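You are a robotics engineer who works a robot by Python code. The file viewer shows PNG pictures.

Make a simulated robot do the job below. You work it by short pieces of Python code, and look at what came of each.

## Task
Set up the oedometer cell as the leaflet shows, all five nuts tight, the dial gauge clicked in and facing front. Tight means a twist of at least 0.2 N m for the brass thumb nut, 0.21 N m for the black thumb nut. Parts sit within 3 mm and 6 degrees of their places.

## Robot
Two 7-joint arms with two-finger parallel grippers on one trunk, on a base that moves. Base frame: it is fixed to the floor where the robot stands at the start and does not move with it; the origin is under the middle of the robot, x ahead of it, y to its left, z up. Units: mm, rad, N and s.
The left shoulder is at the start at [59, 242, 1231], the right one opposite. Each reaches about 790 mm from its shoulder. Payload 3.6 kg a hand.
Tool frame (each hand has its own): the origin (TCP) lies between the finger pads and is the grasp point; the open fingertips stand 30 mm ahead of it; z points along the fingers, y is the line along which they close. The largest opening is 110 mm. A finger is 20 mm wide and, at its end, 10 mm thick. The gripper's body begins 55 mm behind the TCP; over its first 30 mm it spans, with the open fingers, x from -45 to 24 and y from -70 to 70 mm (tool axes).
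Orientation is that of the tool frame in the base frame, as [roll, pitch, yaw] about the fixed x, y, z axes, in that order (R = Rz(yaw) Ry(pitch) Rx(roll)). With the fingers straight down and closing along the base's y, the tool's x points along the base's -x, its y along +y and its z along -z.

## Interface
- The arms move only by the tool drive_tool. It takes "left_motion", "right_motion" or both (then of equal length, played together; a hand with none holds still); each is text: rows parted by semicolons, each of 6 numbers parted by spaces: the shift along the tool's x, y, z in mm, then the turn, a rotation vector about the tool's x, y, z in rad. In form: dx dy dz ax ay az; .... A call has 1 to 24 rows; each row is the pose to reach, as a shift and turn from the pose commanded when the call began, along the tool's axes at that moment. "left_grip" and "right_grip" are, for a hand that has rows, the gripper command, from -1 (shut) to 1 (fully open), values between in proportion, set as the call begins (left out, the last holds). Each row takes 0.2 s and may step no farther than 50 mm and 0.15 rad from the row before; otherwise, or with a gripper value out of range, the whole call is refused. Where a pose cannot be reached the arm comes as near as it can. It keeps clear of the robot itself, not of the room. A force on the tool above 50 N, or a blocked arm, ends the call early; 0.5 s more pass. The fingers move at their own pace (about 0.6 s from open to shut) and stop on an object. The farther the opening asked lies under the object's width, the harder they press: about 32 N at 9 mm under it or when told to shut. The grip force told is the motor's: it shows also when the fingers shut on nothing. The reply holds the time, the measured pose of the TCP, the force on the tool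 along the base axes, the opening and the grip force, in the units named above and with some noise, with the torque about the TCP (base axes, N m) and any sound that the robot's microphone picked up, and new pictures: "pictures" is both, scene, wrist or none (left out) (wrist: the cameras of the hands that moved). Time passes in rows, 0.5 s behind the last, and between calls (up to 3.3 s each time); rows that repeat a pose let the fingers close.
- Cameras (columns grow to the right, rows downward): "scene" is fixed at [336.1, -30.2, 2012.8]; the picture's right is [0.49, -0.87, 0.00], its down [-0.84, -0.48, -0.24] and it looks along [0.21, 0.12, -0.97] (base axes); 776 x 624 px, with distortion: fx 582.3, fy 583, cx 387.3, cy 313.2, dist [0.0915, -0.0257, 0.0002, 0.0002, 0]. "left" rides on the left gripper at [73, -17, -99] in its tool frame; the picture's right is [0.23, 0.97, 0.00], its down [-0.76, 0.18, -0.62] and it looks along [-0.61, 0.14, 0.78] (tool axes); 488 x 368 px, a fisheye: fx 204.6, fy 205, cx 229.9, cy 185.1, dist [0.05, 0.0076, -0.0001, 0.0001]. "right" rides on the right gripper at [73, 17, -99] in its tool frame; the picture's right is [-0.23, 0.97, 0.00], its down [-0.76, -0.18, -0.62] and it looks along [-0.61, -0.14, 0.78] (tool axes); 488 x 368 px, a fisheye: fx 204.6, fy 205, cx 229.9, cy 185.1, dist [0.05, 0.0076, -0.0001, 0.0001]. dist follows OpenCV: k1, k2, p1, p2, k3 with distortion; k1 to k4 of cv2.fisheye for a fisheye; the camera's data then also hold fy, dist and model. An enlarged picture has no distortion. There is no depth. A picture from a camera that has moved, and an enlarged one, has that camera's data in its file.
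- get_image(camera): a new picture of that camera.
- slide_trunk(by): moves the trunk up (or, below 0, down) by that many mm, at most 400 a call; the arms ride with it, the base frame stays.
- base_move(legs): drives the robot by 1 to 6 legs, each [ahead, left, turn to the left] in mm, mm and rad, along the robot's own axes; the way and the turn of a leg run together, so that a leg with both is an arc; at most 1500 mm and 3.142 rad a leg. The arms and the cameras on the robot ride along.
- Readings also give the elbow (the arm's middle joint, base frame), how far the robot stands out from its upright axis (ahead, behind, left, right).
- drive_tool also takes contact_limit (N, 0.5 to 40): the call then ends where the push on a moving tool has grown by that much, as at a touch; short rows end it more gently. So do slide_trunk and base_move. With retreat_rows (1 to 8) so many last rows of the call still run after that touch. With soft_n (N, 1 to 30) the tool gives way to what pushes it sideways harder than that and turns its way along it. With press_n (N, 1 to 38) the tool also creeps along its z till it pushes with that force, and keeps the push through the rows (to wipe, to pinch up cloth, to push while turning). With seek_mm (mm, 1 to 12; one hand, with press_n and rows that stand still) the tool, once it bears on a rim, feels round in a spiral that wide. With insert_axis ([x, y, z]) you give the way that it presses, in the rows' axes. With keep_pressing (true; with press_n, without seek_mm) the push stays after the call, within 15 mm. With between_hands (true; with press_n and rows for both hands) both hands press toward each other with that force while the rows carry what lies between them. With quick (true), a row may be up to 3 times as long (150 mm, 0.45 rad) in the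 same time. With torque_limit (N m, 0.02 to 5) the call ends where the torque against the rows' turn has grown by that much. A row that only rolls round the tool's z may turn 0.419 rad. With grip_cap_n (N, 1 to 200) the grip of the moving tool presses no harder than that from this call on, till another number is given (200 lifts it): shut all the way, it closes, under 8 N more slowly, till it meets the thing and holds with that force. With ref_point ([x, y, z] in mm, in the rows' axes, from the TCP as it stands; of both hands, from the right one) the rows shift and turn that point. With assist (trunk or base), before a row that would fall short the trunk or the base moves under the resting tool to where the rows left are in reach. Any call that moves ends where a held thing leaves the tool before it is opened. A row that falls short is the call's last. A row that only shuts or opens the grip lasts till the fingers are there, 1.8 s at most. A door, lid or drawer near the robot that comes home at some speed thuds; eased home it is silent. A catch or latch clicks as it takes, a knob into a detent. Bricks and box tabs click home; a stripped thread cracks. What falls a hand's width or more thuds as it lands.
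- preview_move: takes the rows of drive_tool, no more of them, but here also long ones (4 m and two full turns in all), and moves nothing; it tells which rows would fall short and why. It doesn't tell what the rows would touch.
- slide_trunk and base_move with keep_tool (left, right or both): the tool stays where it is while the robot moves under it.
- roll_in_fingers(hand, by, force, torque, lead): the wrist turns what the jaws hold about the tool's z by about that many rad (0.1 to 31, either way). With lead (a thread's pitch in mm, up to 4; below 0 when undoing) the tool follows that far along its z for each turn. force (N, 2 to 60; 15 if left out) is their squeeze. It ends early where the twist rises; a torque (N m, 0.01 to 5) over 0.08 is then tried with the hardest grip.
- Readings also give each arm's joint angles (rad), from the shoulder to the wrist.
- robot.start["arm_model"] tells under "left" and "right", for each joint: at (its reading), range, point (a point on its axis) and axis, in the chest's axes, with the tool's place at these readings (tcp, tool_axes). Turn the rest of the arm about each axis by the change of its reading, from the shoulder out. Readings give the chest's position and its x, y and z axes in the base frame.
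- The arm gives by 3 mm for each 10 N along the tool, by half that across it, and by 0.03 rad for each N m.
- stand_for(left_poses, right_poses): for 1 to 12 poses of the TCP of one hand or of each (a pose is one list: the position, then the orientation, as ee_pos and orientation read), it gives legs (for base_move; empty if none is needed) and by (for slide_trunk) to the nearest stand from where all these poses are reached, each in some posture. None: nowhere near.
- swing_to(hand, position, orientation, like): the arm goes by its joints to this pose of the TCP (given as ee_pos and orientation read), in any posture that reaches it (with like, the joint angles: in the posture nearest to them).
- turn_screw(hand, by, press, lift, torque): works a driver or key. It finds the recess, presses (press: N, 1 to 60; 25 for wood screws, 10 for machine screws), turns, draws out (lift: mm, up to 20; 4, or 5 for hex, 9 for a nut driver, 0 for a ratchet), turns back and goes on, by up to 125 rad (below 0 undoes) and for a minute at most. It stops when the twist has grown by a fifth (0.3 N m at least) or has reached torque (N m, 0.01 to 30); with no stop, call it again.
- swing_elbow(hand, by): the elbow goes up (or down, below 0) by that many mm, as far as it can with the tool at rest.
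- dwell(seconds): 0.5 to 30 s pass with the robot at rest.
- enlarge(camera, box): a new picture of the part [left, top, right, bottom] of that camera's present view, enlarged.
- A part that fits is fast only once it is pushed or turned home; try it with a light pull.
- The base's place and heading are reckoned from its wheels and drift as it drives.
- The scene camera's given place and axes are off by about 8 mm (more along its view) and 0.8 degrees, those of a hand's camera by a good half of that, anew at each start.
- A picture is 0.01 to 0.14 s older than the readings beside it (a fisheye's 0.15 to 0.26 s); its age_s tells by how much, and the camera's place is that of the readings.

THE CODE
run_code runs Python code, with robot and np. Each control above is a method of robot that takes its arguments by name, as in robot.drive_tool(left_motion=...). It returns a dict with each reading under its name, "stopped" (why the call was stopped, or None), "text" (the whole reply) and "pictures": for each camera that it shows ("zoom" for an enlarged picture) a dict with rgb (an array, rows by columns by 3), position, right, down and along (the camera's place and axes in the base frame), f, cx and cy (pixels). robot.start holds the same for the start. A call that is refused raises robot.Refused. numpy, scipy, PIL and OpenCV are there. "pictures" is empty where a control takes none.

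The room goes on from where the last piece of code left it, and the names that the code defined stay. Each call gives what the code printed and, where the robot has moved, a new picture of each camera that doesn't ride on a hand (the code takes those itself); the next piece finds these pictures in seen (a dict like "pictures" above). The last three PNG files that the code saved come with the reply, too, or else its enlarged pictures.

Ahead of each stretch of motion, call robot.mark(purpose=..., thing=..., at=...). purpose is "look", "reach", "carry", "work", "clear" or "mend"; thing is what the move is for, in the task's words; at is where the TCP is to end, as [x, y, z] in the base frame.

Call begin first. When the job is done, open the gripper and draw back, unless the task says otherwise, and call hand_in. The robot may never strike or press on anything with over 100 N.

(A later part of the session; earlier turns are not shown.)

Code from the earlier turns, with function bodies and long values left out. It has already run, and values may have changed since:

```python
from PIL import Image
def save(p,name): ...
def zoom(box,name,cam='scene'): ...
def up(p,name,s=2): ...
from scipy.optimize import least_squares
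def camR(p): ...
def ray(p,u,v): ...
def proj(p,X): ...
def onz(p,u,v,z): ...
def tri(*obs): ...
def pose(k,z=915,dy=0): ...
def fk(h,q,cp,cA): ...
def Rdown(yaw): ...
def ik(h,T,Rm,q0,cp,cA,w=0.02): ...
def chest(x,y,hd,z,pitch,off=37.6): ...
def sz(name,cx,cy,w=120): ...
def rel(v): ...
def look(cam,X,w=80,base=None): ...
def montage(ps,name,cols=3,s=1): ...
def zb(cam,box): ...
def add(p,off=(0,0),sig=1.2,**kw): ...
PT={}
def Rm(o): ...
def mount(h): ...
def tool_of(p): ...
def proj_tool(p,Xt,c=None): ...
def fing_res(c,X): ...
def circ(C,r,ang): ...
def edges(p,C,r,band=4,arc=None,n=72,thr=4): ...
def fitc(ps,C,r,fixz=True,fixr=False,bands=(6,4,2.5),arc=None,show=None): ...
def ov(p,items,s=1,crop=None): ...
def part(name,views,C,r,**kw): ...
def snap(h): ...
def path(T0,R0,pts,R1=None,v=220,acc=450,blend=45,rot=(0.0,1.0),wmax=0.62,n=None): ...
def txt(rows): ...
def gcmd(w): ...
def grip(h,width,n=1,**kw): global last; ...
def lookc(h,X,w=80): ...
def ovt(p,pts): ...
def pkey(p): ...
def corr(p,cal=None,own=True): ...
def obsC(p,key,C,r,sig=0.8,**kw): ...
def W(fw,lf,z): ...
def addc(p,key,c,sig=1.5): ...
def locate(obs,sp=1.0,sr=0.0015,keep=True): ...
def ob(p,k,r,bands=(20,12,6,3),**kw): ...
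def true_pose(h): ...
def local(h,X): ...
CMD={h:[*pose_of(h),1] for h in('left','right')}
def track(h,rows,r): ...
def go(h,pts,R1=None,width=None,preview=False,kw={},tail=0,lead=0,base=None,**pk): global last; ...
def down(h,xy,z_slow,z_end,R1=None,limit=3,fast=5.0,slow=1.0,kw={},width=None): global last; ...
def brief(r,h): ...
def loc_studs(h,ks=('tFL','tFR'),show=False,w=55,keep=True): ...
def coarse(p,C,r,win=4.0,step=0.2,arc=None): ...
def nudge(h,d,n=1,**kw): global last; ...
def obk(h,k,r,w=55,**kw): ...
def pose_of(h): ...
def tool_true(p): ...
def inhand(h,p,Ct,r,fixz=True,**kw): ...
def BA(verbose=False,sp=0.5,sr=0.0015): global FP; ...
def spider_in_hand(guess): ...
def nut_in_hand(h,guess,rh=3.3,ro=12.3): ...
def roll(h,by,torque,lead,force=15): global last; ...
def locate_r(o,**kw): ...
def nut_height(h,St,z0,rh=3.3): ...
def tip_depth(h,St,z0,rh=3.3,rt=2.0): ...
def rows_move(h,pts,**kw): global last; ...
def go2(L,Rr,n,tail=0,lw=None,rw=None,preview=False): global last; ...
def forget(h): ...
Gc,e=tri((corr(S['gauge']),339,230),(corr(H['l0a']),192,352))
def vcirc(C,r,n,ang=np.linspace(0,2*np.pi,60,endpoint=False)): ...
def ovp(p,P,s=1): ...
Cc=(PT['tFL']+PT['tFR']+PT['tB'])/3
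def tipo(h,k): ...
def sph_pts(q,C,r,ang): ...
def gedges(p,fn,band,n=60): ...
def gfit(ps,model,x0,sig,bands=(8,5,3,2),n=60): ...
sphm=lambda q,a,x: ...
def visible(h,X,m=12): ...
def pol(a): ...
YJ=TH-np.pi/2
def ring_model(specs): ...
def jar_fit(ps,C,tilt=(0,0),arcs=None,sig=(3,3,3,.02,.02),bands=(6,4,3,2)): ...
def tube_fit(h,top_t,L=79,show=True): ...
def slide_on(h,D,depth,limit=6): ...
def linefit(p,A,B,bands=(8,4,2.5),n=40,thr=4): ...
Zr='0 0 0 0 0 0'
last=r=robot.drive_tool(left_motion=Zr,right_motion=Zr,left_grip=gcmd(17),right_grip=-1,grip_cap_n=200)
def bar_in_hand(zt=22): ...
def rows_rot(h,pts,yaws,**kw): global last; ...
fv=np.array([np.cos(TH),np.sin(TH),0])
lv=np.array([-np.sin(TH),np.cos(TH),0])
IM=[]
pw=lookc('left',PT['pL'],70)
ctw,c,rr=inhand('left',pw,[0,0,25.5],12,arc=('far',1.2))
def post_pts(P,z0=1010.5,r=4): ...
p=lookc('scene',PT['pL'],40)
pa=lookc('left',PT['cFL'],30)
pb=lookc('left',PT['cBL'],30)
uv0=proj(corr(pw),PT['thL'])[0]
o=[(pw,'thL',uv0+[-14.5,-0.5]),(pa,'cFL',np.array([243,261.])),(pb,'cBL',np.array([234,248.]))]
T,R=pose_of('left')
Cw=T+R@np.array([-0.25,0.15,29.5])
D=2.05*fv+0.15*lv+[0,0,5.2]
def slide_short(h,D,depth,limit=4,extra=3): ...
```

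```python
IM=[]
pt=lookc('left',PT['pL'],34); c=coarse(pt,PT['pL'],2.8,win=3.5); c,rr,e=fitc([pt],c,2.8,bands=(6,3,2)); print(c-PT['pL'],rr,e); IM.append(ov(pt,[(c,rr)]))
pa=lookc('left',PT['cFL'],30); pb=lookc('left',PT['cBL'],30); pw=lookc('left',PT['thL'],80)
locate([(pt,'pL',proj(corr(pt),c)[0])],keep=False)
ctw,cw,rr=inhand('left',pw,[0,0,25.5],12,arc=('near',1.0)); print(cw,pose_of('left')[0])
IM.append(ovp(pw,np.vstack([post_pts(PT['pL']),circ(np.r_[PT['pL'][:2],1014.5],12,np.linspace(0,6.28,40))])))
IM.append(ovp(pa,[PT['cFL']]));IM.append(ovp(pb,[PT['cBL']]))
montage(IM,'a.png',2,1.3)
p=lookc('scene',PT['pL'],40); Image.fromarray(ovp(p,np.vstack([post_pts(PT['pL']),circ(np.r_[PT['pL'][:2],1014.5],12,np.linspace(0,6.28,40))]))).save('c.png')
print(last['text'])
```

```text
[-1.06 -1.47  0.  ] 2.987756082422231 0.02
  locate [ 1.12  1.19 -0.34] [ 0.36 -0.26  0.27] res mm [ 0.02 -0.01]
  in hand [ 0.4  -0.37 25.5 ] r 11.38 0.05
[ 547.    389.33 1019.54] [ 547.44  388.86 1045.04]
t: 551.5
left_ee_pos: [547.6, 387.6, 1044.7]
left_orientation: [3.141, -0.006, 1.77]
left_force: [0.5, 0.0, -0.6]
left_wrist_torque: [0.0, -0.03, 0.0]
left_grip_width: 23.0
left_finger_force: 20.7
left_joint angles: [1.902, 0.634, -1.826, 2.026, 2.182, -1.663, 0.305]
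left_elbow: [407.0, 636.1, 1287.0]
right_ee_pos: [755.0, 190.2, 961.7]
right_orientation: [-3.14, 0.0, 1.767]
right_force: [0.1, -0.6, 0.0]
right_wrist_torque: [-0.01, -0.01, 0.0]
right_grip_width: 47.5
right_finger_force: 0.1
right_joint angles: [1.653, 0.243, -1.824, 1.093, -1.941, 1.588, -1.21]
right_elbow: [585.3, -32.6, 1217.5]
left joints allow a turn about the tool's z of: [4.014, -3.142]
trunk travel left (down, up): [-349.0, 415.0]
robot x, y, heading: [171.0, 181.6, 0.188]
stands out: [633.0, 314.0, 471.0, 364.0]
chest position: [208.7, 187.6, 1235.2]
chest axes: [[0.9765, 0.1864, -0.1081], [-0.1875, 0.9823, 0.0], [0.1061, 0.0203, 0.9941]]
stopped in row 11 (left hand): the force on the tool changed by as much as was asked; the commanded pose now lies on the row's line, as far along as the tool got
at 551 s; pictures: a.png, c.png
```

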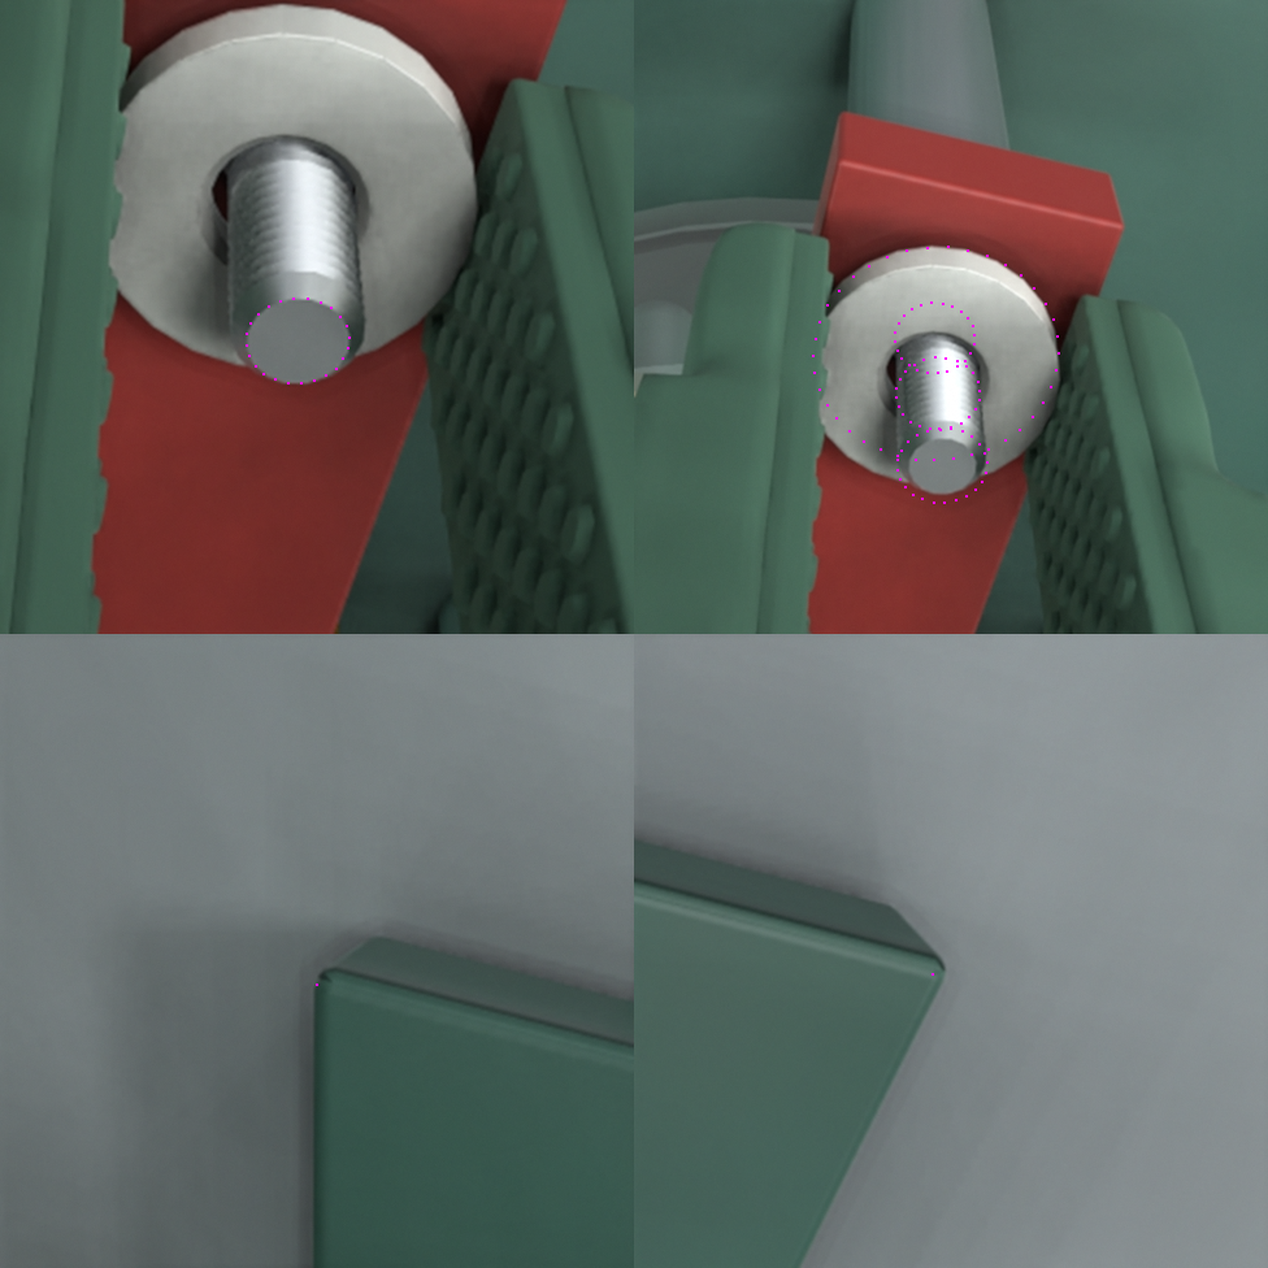

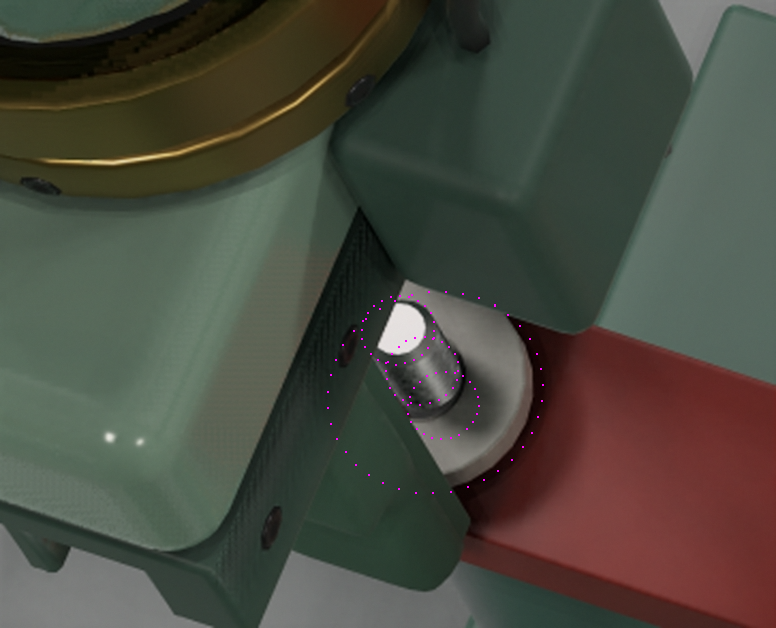

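```python
rows_move('left',[0.5*fv*min(1,i/1)+[0,0,-1.1*i] for i in range(1,8)],contact_limit=5)
save(lookc('left',PT['thL'],90),'a.png')
# right hand: measure the nut
IM=[]
o=[obk('right','bn2',4.3,w=40)]
pn=lookc('right',PT['bn2'],90); c,rr,e=fitc([pn],PT['bn2'],15,bands=(8,5,3),arc=('far',1.6)); print(c-PT['bn2'],rr,e)
IM.append(ov(pn,[(c,rr),(c-[0,0,12],rr),(c-[0,0,16],rr)]))
pc_=lookc('right',PT['cBR'],30); IM.append(ovp(pc_,[PT['cBR']]))
montage(IM,'b.png',3)
```

```text
t 553.3 stopped: stopped in row 7 (left hand): the force on the tool changed by as much as was asked; the commanded pose now li | pos [549.0, 388.6, 1042.0] F [0.2, 0.5, 2.1] M [-0.03, 0.01, 0.0] grip 23.0 21.4
   q [1.894, 0.632, -1.826, 2.021, 2.173, -1.66, 0.3] elbow [411.9, 638.8, 1284.2] chest [208.4, 187.5, 1235.2]
   at [ 547.22  387.84 1041.55]
   bn2 [-0.32 -0.91  0.  ] 4.34 0.02
[-0.31 -0.84  0.  ] 15.8687535429526 0.11
at 553 s; pictures: scene, a.png, b.png
```

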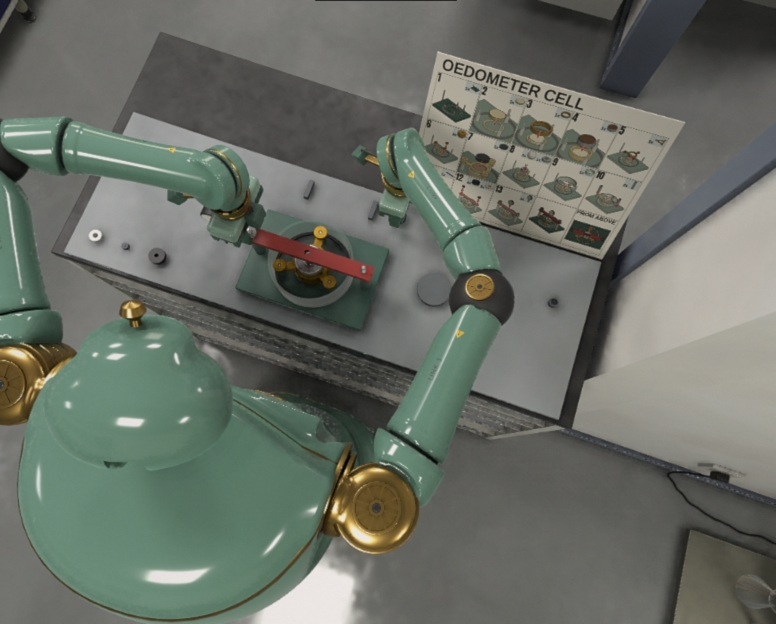

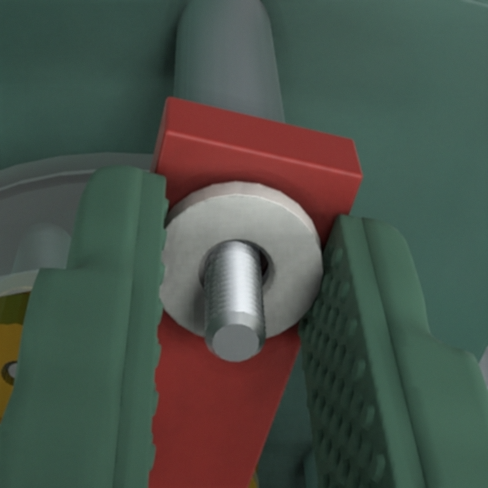

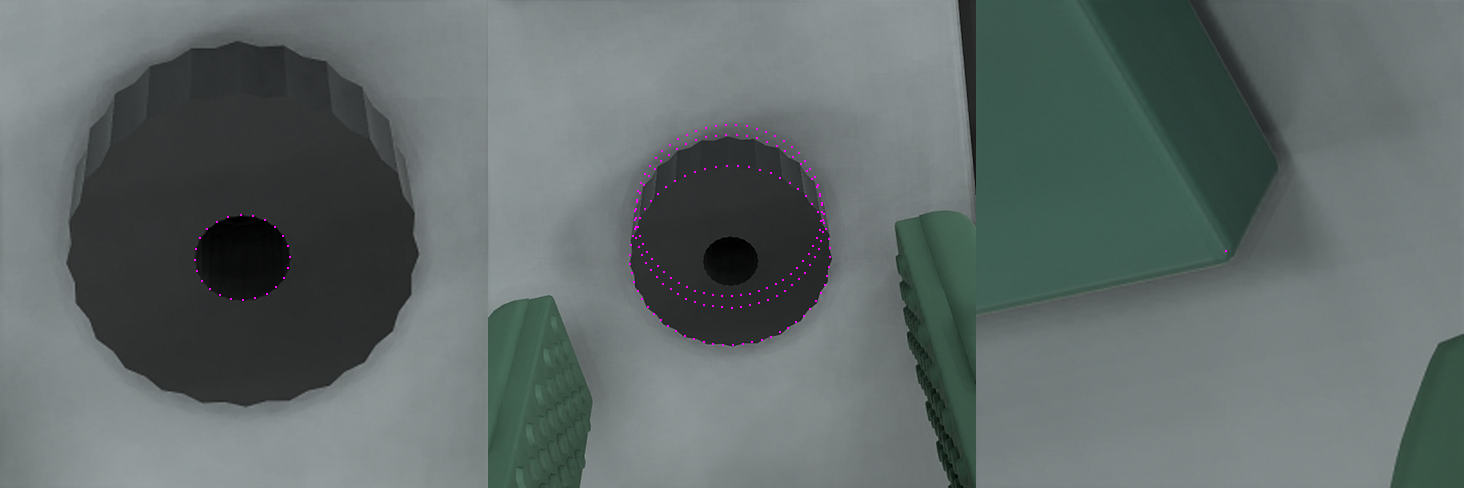

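```python
locate(o+[(pc_,'cBR',np.array([1229-976,258.]))],keep=False)
T,R=pose_of('right'); CMD['right']=[T,R,3]; print(T)
GV=[]
pt=lookc('left',PT['pL'],34); c=coarse(pt,PT['pL'],3,win=3.5); c,rr,e=fitc([pt],c,3,bands=(6,3,2)); locate([(pt,'pL',proj(corr(pt),c)[0])],keep=False)
GV.append(lookc('left',Gc+[5,0,-15],110))
robot.mark(purpose='clear',thing='white washer',at=[*PT['pL'][:2],1085])
grip('left',38)
TL,_=pose_of('left')
Lp=([np.r_[TL[:2],1100],np.r_[PT['W1'][:2],1070],np.r_[PT['W1'][:2],955]],Rdown(YJ),dict(blend=[30,70]))
Rp=([np.r_[PT['bn2'][:2],952],np.r_[PT['bn2'][:2],933.5]],Rdown(YJ),dict(n=6,delay=8,blend=4,rot=(0,.5)))
go2(Lp,Rp,14,2,preview=True)
robot.mark(purpose='reach',thing='white washer and black thumb nut',at=[*PT['W1'][:2],955])
go2(Lp,Rp,14,2)
IM=[]; ol=[obk('left','W1',12,w=60)]
T,R=pose_of('right'); ctn=nut_in_hand('right',[0,0,19],4.3,15.9)
montage(IM+[GV[0]],'a.png',3)
z=zb('scene',[220,180,420,340]); save(z,'b.png')
```

```text
locate [0.31 1.21 0.65] [ 0.24  0.04 -0.16] res mm [ 0.03 -0.01 -0.03  0.  ]
[755.24 191.31 962.76]
  locate [ 1.44  0.89 -0.08] [ 0.23 -0.35  0.29] res mm [ 0.02 -0.  ]
t 553.9 stopped:  | pos [548.0, 388.2, 1042.1] F [0.6, 0.3, 0.1] M [0.01, -0.01, -0.02] grip 38.1 0.0
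   q [1.892, 0.632, -1.826, 2.023, 2.171, -1.66, 0.302] elbow [411.9, 638.8, 1284.2] chest [208.6, 187.6, 1235.2]
   > left_mean force: [-0.44, 0.03, 1.24]
every row is in reach
t 557.4 stopped:  | pos [412.6, 687.2, 954.5] F [0.4, -0.2, 0.6] M [-0.01, 0.0, -0.02] grip 38.1 0.2
   q [1.78, 1.611, -1.97, 2.07, 1.88, -1.566, -0.616] elbow [139.7, 739.3, 1222.2] chest [208.5, 187.7, 1235.2]
   > left_mean force: [-0.11, -0.02, -0.01]
   left at [411.08 688.87 953.81] err [-0.45  1.17 -1.19] rot [4.88 1.74 4.45]
t 557.4 stopped:  | pos [754.7, 189.5, 933.3] F [0.2, -0.5, -0.1] M [0.01, 0.02, -0.04] grip 47.5 0.0
   q [1.597, 0.227, -1.829, 1.052, -1.951, 1.538, -1.204] elbow [586.1, -30.9, 1203.2] chest [208.5, 187.7, 1235.2]
   > right_mean force: [0.11, 0.17, 0.15]
   right at [755.54 190.76 932.05] err [ 0.7   0.14 -1.45] rot [0.76 0.91 0.25]
   W1 [-1.51  0.05  0.  ] 11.92 0.03
nut in hand [-0.5  -0.49 19.  ] hole r 4.35 0.03 | head [-0.48 -0.49 19.  ] 15.86 0.12
at 557 s; pictures: scene, a.png, b.png
```

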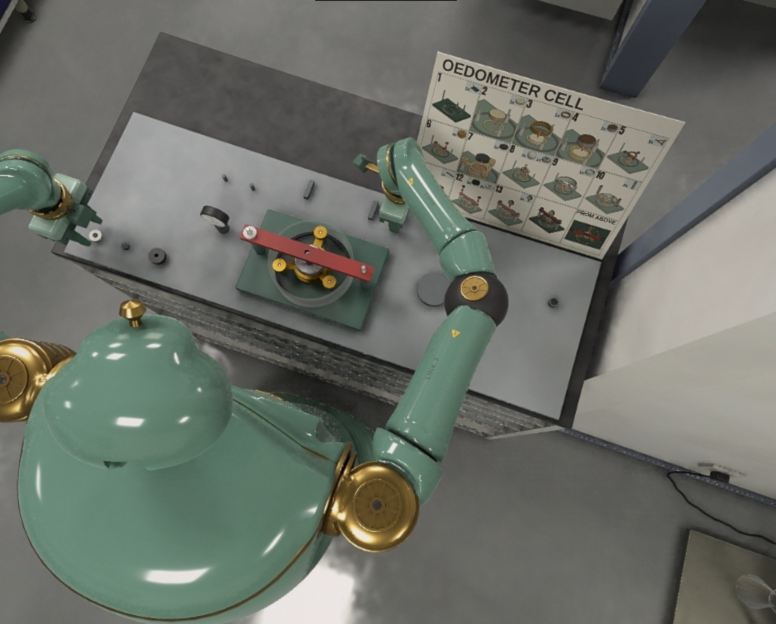

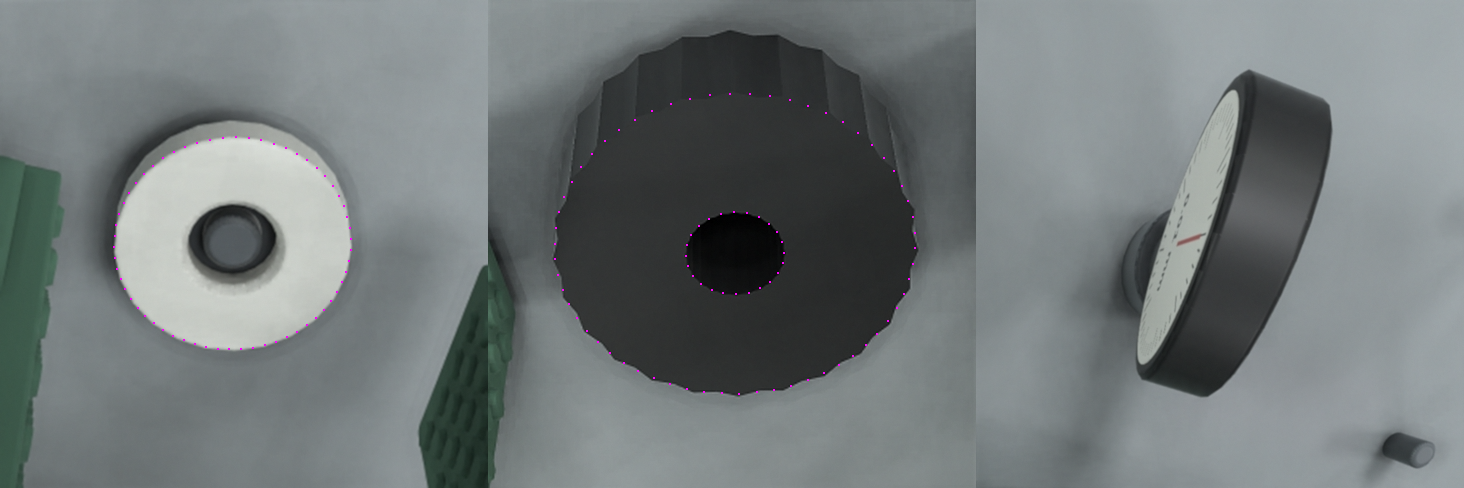

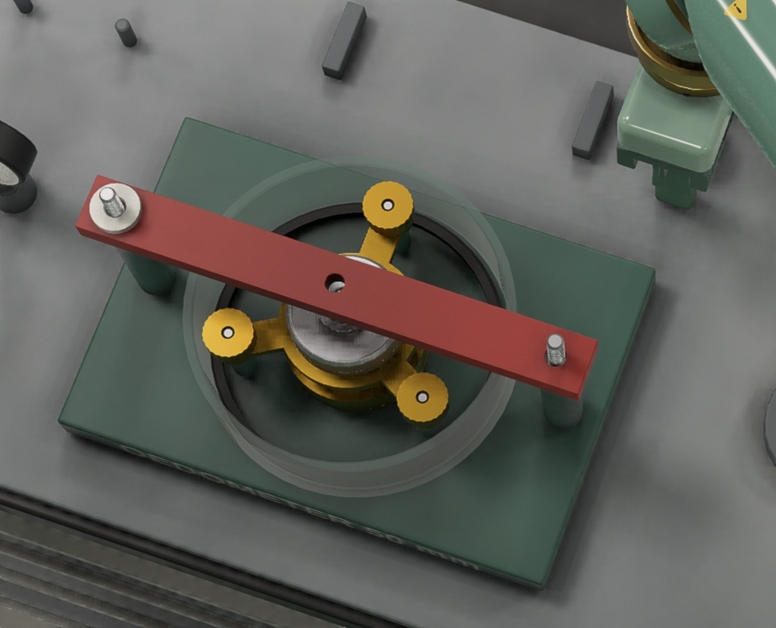

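```python
IM=[]
PT['bh']=np.r_[Cc[:2],1010.5]; pbh=lookc('scene',PT['bh'],30); c=coarse(pbh,PT['bh'],4.7,win=3); c,rr,e=fitc([pbh],c,4.7,bands=(5,3,2)); print('bar hole by scene',rel(c),rr,e); bh_s=c
locate(ol,keep=False); T,R=pose_of('left'); CMD['left']=[T,R,3]; print(T)
TR,RR=pose_of('right'); CMD['right'][0]=TR
Lp=([np.r_[PT['W1'][:2],949],np.r_[PT['W1'][:2],936.7]],Rdown(YJ),dict(blend=4,rot=(0,.5)))
Rp=([TR+RR@np.array([-0.5,-0.45,0])],CMD['right'][1],dict(n=2))
robot.mark(purpose='reach',thing='white washer',at=[*PT['W1'][:2],936.7])
go2(Lp,Rp,5,1)
last=r=robot.drive_tool(left_motion=Zr,right_motion=Zr,left_grip=gcmd(17),right_grip=-1); brief(r,'left'); brief(r,'right')
ctn=nut_in_hand('right',[0,0,19],4.3,15.9)
T,R=pose_of('left'); pw=lookc('left',T+R@np.array([0,0,25.5]),60); ctw,c,rr=inhand('left',pw,[0,0,25.5],12,arc=('far',1.2)); IM.append(ov(pw,[(c,rr)]))
montage(IM,'a.png',3)
```

```text
bar hole by scene [   0.5     0.64 1010.5 ] 4.745518131113325 0.07
  locate [1.34 0.09 0.29] [-0.02 -0.46  0.22] res mm [0.01 0.01]
[412.49 688.97 954.12]
t 558.8 stopped:  | pos [410.4, 687.9, 938.2] F [-0.3, 0.3, 0.7] M [0.01, 0.0, -0.01] grip 38.1 0.1
   q [1.745, 1.599, -1.997, 2.054, 1.831, -1.487, -0.653] elbow [141.6, 738.3, 1223.3] chest [208.5, 187.7, 1235.2]
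   left at [409.12 686.81 938.57] err [-2.41 -0.89  1.87] rot [-6.22 -1.4  -3.97]
t 558.8 stopped:  | pos [755.0, 189.8, 933.3] F [-0.2, 0.7, 0.3] M [0.0, 0.02, 0.01] grip 47.5 0.1
   q [1.599, 0.234, -1.829, 1.061, -1.953, 1.538, -1.201] elbow [584.8, -32.7, 1200.0] chest [208.5, 187.7, 1235.2]
   right at [753.66 188.46 933.13] err [-1.53 -1.72  1.08] rot [-0.47  2.19 -1.5 ]
t 559.6 stopped:  | pos [410.7, 688.2, 938.7] F [0.3, 0.2, -1.1] M [0.01, 0.0, -0.01] grip 23.1 19.2
   q [1.747, 1.599, -1.995, 2.054, 1.834, -1.489, -0.653] elbow [141.6, 738.3, 1223.3] chest [208.5, 187.7, 1235.2]
   > left_mean force: [0.17, 0.24, -0.17]
t 559.6 stopped:  | pos [754.8, 189.8, 933.3] F [-0.2, -0.4, -0.1] M [0.0, 0.02, 0.03] grip 28.7 31.7
   q [1.599, 0.232, -1.831, 1.061, -1.951, 1.538, -1.201] elbow [584.8, -32.7, 1200.0] chest [208.5, 187.7, 1235.2]
   > right_mean force: [0.53, 0.17, 0.25]
nut in hand [ 0.41 -0.31 19.  ] hole r 4.37 0.03 | head [ 0.2  -0.36 19.  ] 15.73 0.11
  in hand [ 1.33 -0.01 25.49] r 12.41 0.05
at 560 s; pictures: scene, a.png
```

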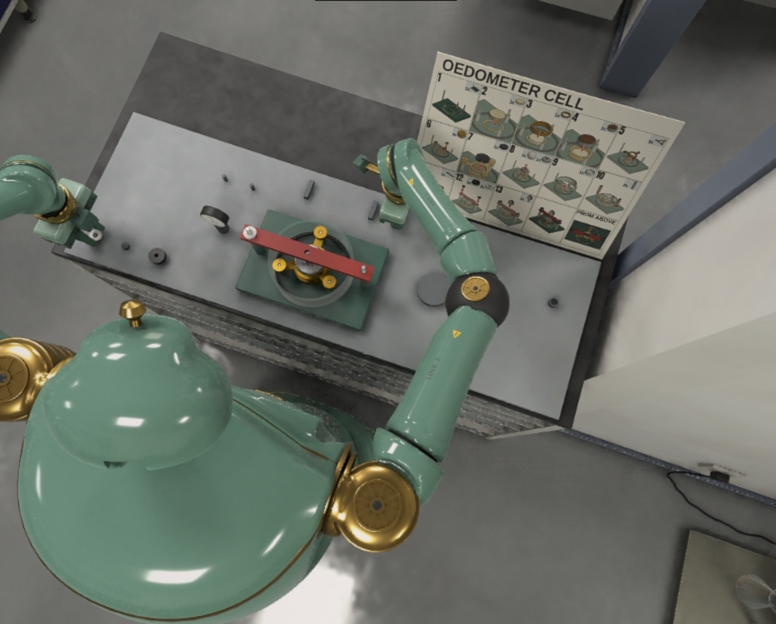

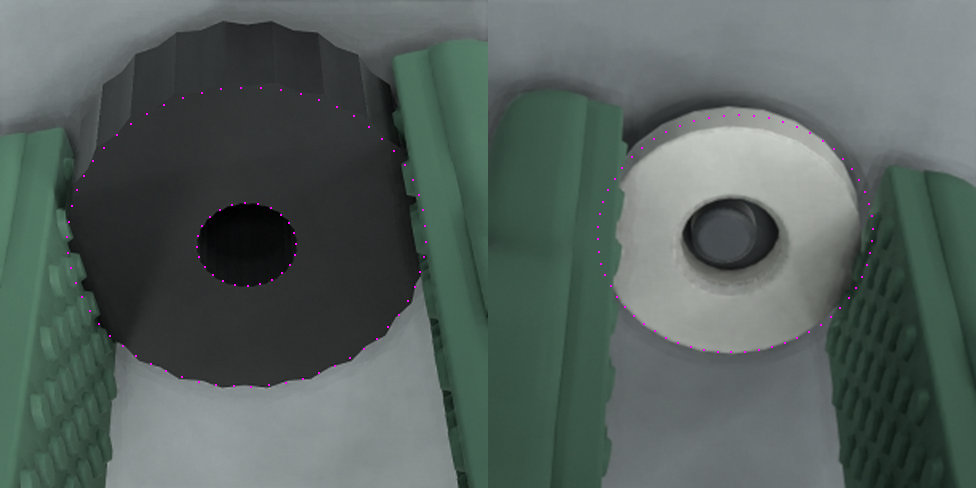

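```python
T,R=pose_of('left')
def washer_fit(h,g):
    T,R=pose_of(h); pw=lookc(h,T+R@np.array(g,float),60); q=corr(pw)
    c=T+R@np.array(g,float); r_=11.7
    for b in(7,4,2.5):
        e=np.vstack([edges(pw,c,r_,b,('far',0.9)),edges(pw,c,r_,b,('near',0.8))]); Pw=np.array([onz(q,u,v,c[2]) for u,v in e])
        s=least_squares(lambda x:np.linalg.norm(Pw[:,:2]-x[:2],axis=1)-x[2],[*c[:2],r_],loss='cauchy',f_scale=0.15); c=np.r_[s.x[:2],c[2]]; r_=s.x[2]
    IM.append(ov(pw,[(c,r_)])); o_=q['position']; c2=o_+(c-o_)*12/r_
    print('washer',R.T@(c-T),round(r_,2),'-> if r=12',R.T@(c2-T)); return R.T@(c2-T)
IM=[]; washer_fit('left',[0.7,0,25.5]); 
montage(IM,'a.png',1,2)
```

```text
washer [ 0.75 -0.24 25.5 ] 11.85 -> if r=12 [-0.19  0.05 27.12]
at 560 s; pictures: a.png
```

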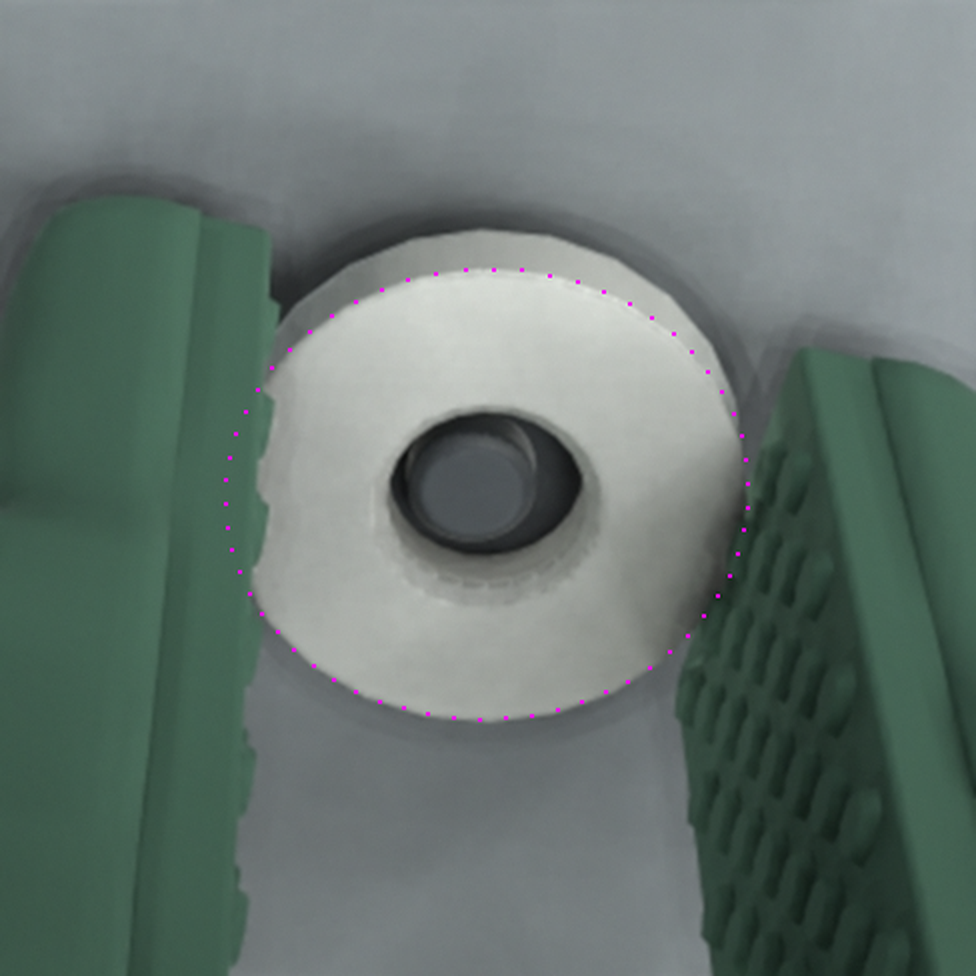

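```python
TL,_=pose_of('left'); TR,_=pose_of('right'); CMD['left'][0]=(CMD['left'][0]+TL)/2
Lp=([np.r_[TL[:2],1110],np.r_[PT['pR'][:2],1108],np.r_[PT['pR'][:2],1070]],Rdown(YJ),dict(blend=[110,30]))
Rp=([np.r_[TR[:2],1070],W(40,-290,1090)],Rdown(YJ),dict(n=11,blend=90))
go2(Lp,Rp,21,2,preview=True)
robot.mark(purpose='carry',thing='white washer',at=[*PT['pR'][:2],1070])
go2(Lp,Rp,21,2)
montage([snap('left'),snap('right')],'b.png',2,1.5)
```

```text
every row is in reach
t 564.3 stopped:  | pos [589.4, 171.2, 1071.1] F [0.4, -0.1, 0.2] M [0.0, -0.01, 0.01] grip 23.1 19.1
   q [1.911, -0.054, -1.745, 1.484, 2.332, -1.684, 0.44] elbow [490.0, 441.5, 1298.3] chest [208.5, 187.2, 1235.4]
   > left_mean force: [0.24, -0.23, -0.26]
   left at [ 588.24  171.56 1069.93] err [-3.06 -1.04 -0.07] rot [-3.82 -2.27 -3.48]
t 564.3 stopped:  | pos [665.3, 2.3, 1091.7] F [-0.2, -1.1, -0.3] M [0.04, -0.01, 0.01] grip 28.7 31.7
   q [2.037, 0.939, -1.874, 1.892, -1.941, 1.808, -1.232] elbow [511.1, -242.5, 1295.0] chest [208.5, 187.2, 1235.4]
   > right_mean force: [-0.09, -0.24, -0.11]
   right at [ 664.8     4.26 1092.45] err [-0.94  0.46  2.45] rot [ 0.78  1.87 -0.4 ]
at 564 s; pictures: scene, b.png
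```

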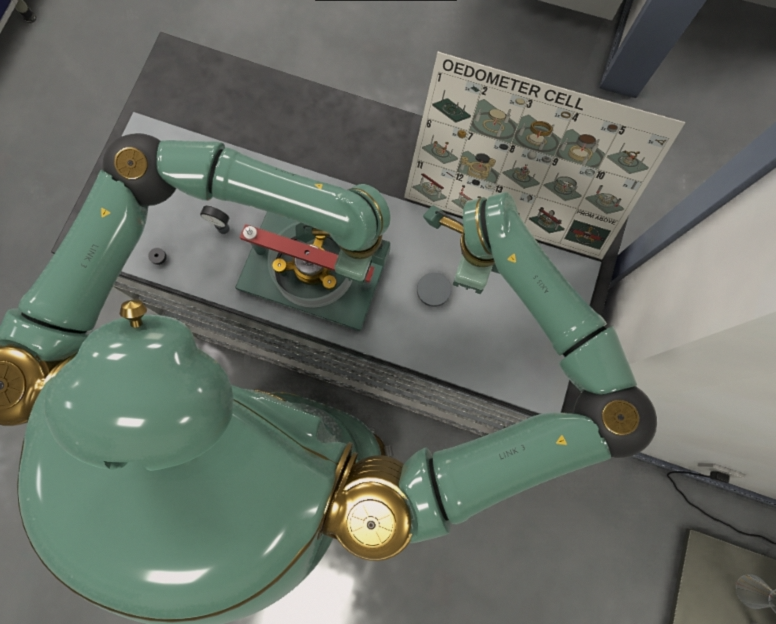

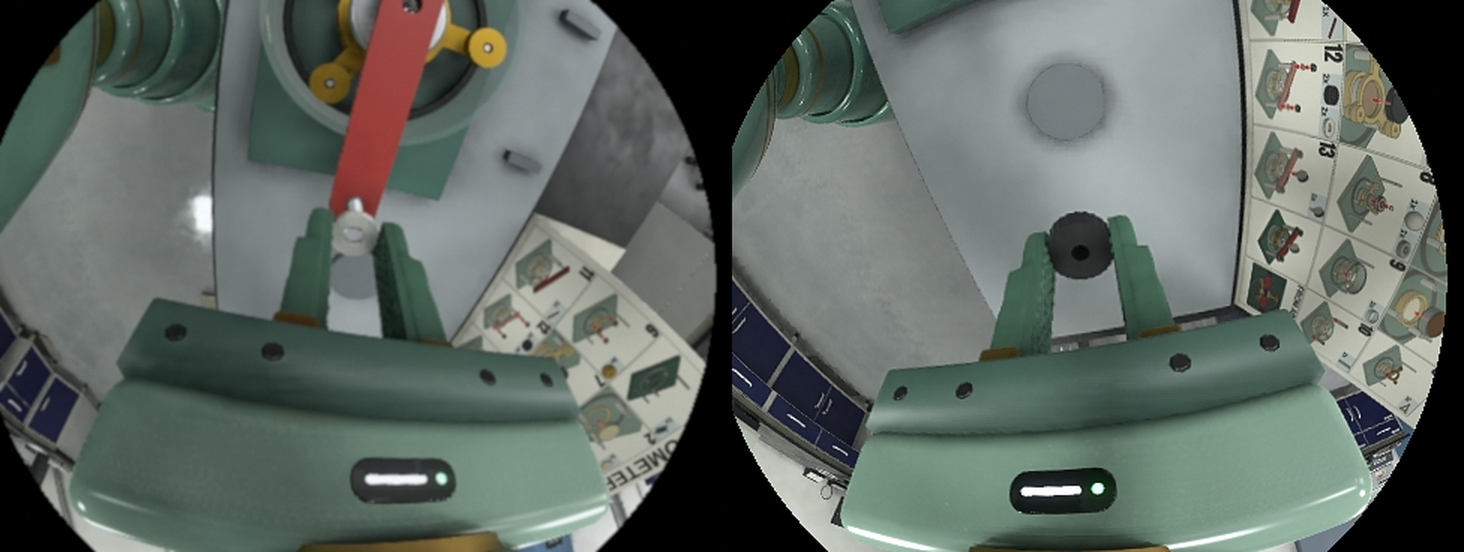

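```python
IM=[]
o=[tipo('left','tB'),tipo('left','tFR')]; locate(o,keep=False)
cw=washer_fit('left',[0.7,0,25.5]); T,R=pose_of('left'); Cw=T+R@(cw+[0,0,4]); print('D',rel(Cw)-rel(PT['pR']))
pw=lookc('left',PT['pR']-[0,0,8],60); Image.fromarray(ovp(pw,post_pts(PT['pR'],1011.2),2)).save('b.png')
pbh=lookc('left',PT['bh'],40); IM.append(ov(pbh,[(bh_s,4.7)]))
montage(IM,'a.png',2)
```

```text
tB [-2.48 -0.81  0.  ] 2.0 0.0
   tFR [-1.92 -0.43  0.  ] 2.0 0.0
  locate [1.75 0.45 1.23] [ 0.35 -1.   -0.57] res mm [ 0.02  0.02 -0.01 -0.01]
washer [ 0.73 -0.26 25.5 ] 11.84 -> if r=12 [-0.27  0.04 27.21]
D [-1.22 -0.72  6.96]
at 564 s; pictures: b.png, a.png
```

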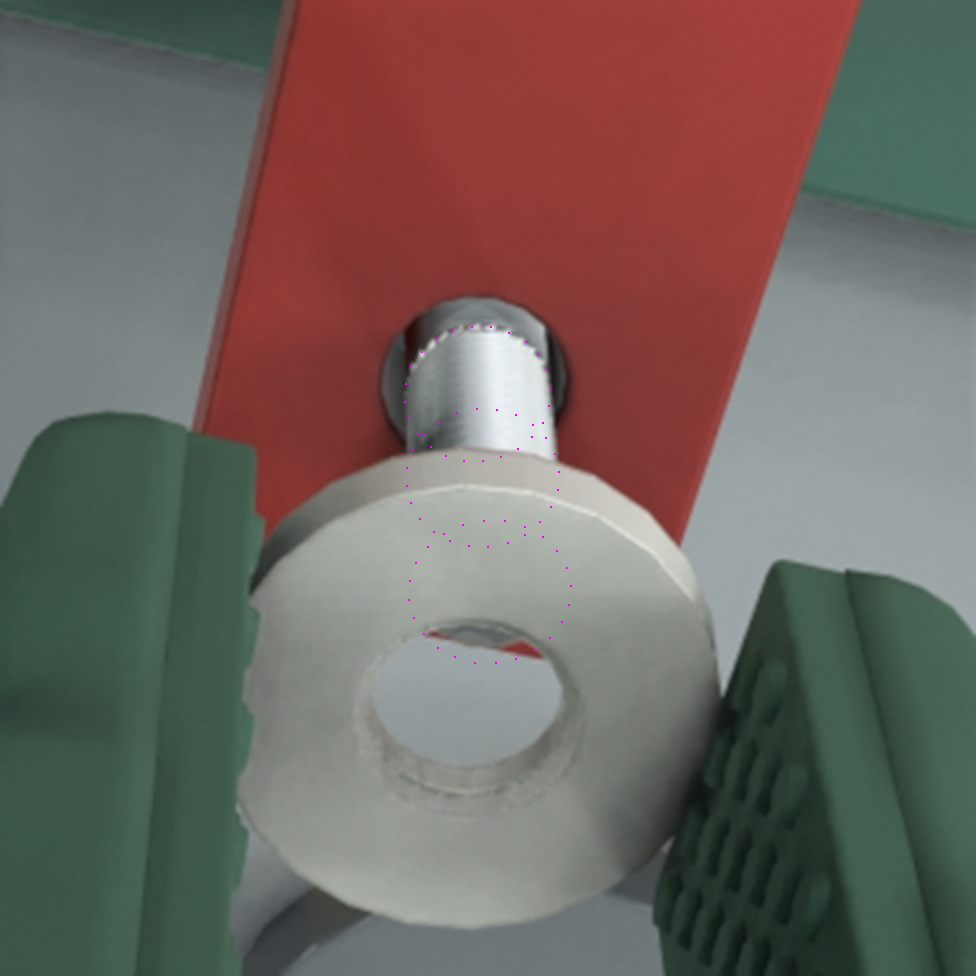

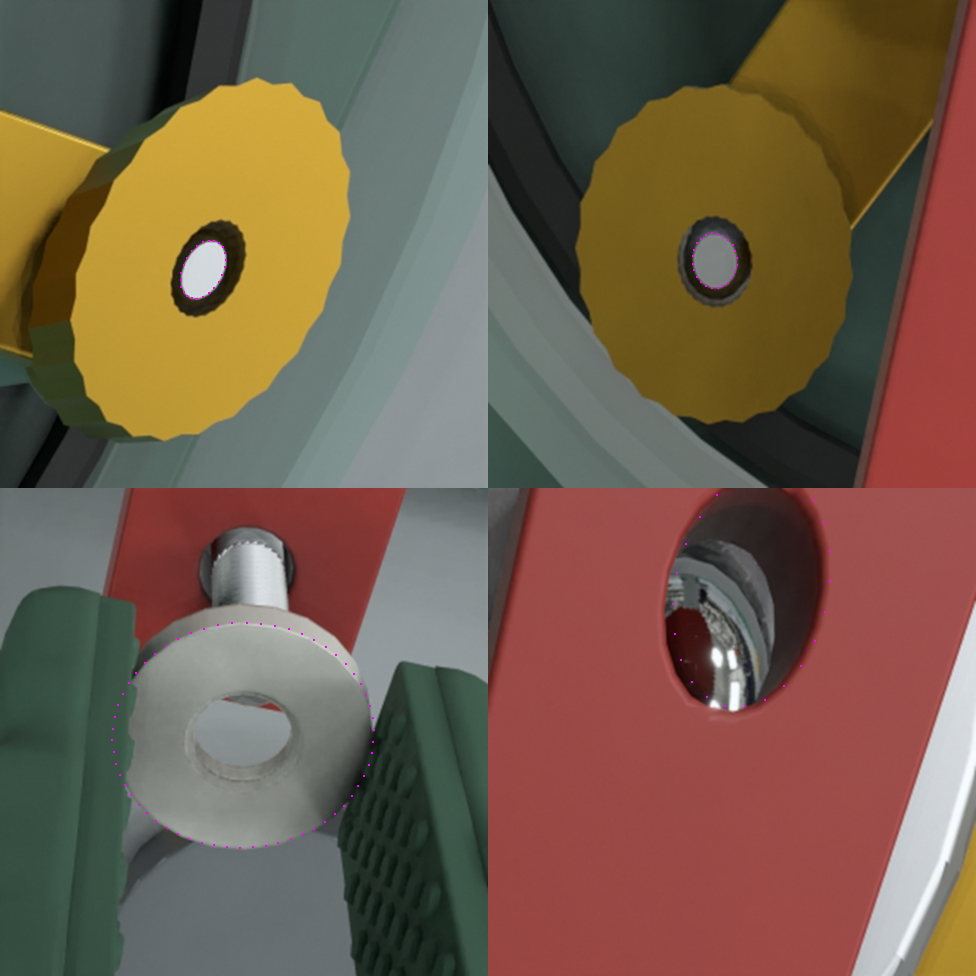

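```python
GV.append(None); GV.pop()
cb_=coarse(pbh,bh_s,4.7,win=2); cb_,rr,e=fitc([pbh],cb_,4.7,bands=(6,3,2)); print('bar hole',rel(cb_),rr,e); bhL=cb_
D=-1.22*fv-0.65*lv+[0,0,6.9]
robot.mark(purpose='carry',thing='white washer',at=[*PT['pR'][:2],1041.5])
slide_short('left',D,22.5,limit=6,extra=4)
save(lookc('left',PT['thR'],90),'a.png')
```

```text
bar hole [   0.11    0.39 1010.5 ] 4.7630083665255984 0.04
t 568.0 stopped: stopped in row 15 (left hand): the force on the tool changed by as much as was asked; the commanded pose now l | pos [592.5, 172.3, 1042.9] F [-0.5, 0.3, 0.0] M [0.0, 0.02, 0.04] grip 22.8 18.6
   q [1.852, -0.058, -1.772, 1.48, 2.26, -1.646, 0.428] elbow [492.1, 441.5, 1279.0] chest [208.3, 187.3, 1235.4]
   at [ 591.13  171.97 1041.52]
at 568 s; pictures: scene, a.png
```

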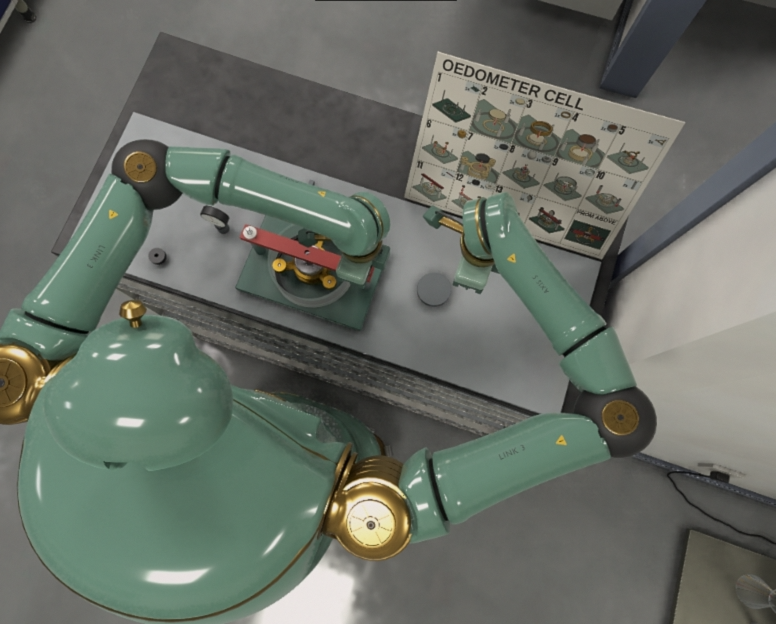

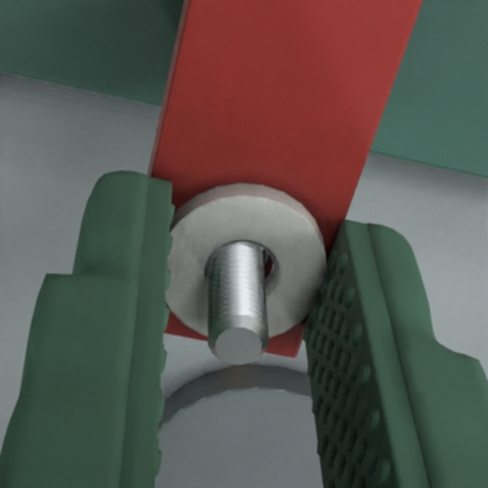

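```python
robot.mark(purpose='clear',thing='white washer',at=[*PT['pR'][:2],1085])
grip('left',48)
TL,_=pose_of('left')
Lp=([np.r_[TL[:2],1105],np.r_[PT['bn1'][:2],1085],np.r_[PT['bn1'][:2],960]],Rdown(YJ),dict(blend=[35,70]))
Rp=([np.r_[PT['pR'][:2],1098],np.r_[PT['pR'][:2],1073]],Rdown(YJ),dict(n=9,delay=7,blend=25))
go2(Lp,Rp,16,2,preview=True)
robot.mark(purpose='carry',thing='black thumb nut',at=[*PT['pR'][:2],1073])
go2(Lp,Rp,16,2)
montage([snap('left'),snap('right')],'b.png',2,1.5)
IM=[]
o=[tipo('right','tB'),tipo('right','tFR')]; locate(o,keep=False)
ctn=nut_in_hand('right',[0.4,-0.3,18.7],4.3,15.9); T,R=pose_of('right'); Cn=T+R@(ctn+[0,0,16]); print('D',rel(Cn)-rel(PT['pR']))
pw=lookc('right',PT['pR']-[0,0,8],70); Image.fromarray(ovp(pw,np.vstack([post_pts(PT['pR'],1014.5),circ(np.r_[PT['pR'][:2],1014.5],12,np.linspace(0,6.28,40))]),2)).save('c.png')
montage(IM,'a.png',3)
```

```text
t 568.6 stopped:  | pos [592.4, 172.6, 1042.9] F [0.0, 0.6, 0.1] M [0.0, 0.03, 0.0] grip 47.9 0.1
   q [1.854, -0.056, -1.772, 1.482, 2.26, -1.646, 0.428] elbow [490.5, 442.0, 1285.4] chest [208.5, 187.3, 1235.4]
   > left_mean force: [-0.38, 0.4, 0.03]
every row is in reach
t 572.2 stopped:  | pos [438.8, 559.7, 960.7] F [-0.4, 0.3, 0.2] M [0.03, -0.03, -0.01] grip 47.9 0.0
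   q [1.681, 1.342, -1.894, 2.3, 1.826, -1.585, -0.115] elbow [220.4, 739.3, 1225.2] chest [208.3, 187.6, 1235.4]
   > left_mean force: [-0.04, 0.2, -0.57]
   left at [437.62 560.12 959.17] err [ 0.54 -0.06 -0.83] rot [-5.46  0.32 -2.87]
t 572.2 stopped:  | pos [590.9, 171.9, 1073.6] F [-1.3, 0.1, 0.0] M [0.0, -0.02, 0.01] grip 28.7 32.4
   q [1.902, 0.499, -1.73, 1.943, -1.944, 1.751, -0.703] elbow [571.3, -114.7, 1294.3] chest [208.3, 187.6, 1235.4]
   > right_mean force: [0.37, -0.37, 0.06]
   right at [ 590.65  172.16 1074.52] err [-0.65 -0.44  1.52] rot [-0.16  2.88  0.32]
   tB [-0.42 -0.45  0.  ] 2.0 0.01
   tFR [-0.75 -0.88  0.  ] 2.0 0.0
  locate [ 0.51  0.62 -1.04] [ 0.27 -0.24 -0.82] res mm [ 0.01  0.02 -0.01 -0.03]
nut in hand [ 0.58 -0.25 18.7 ] hole r 4.34 0.04 | head [ 0.35 -0.31 18.7 ] 15.65 0.12
D [-0.47  0.85  5.76]
at 572 s; pictures: scene, b.png, c.png, a.png
```

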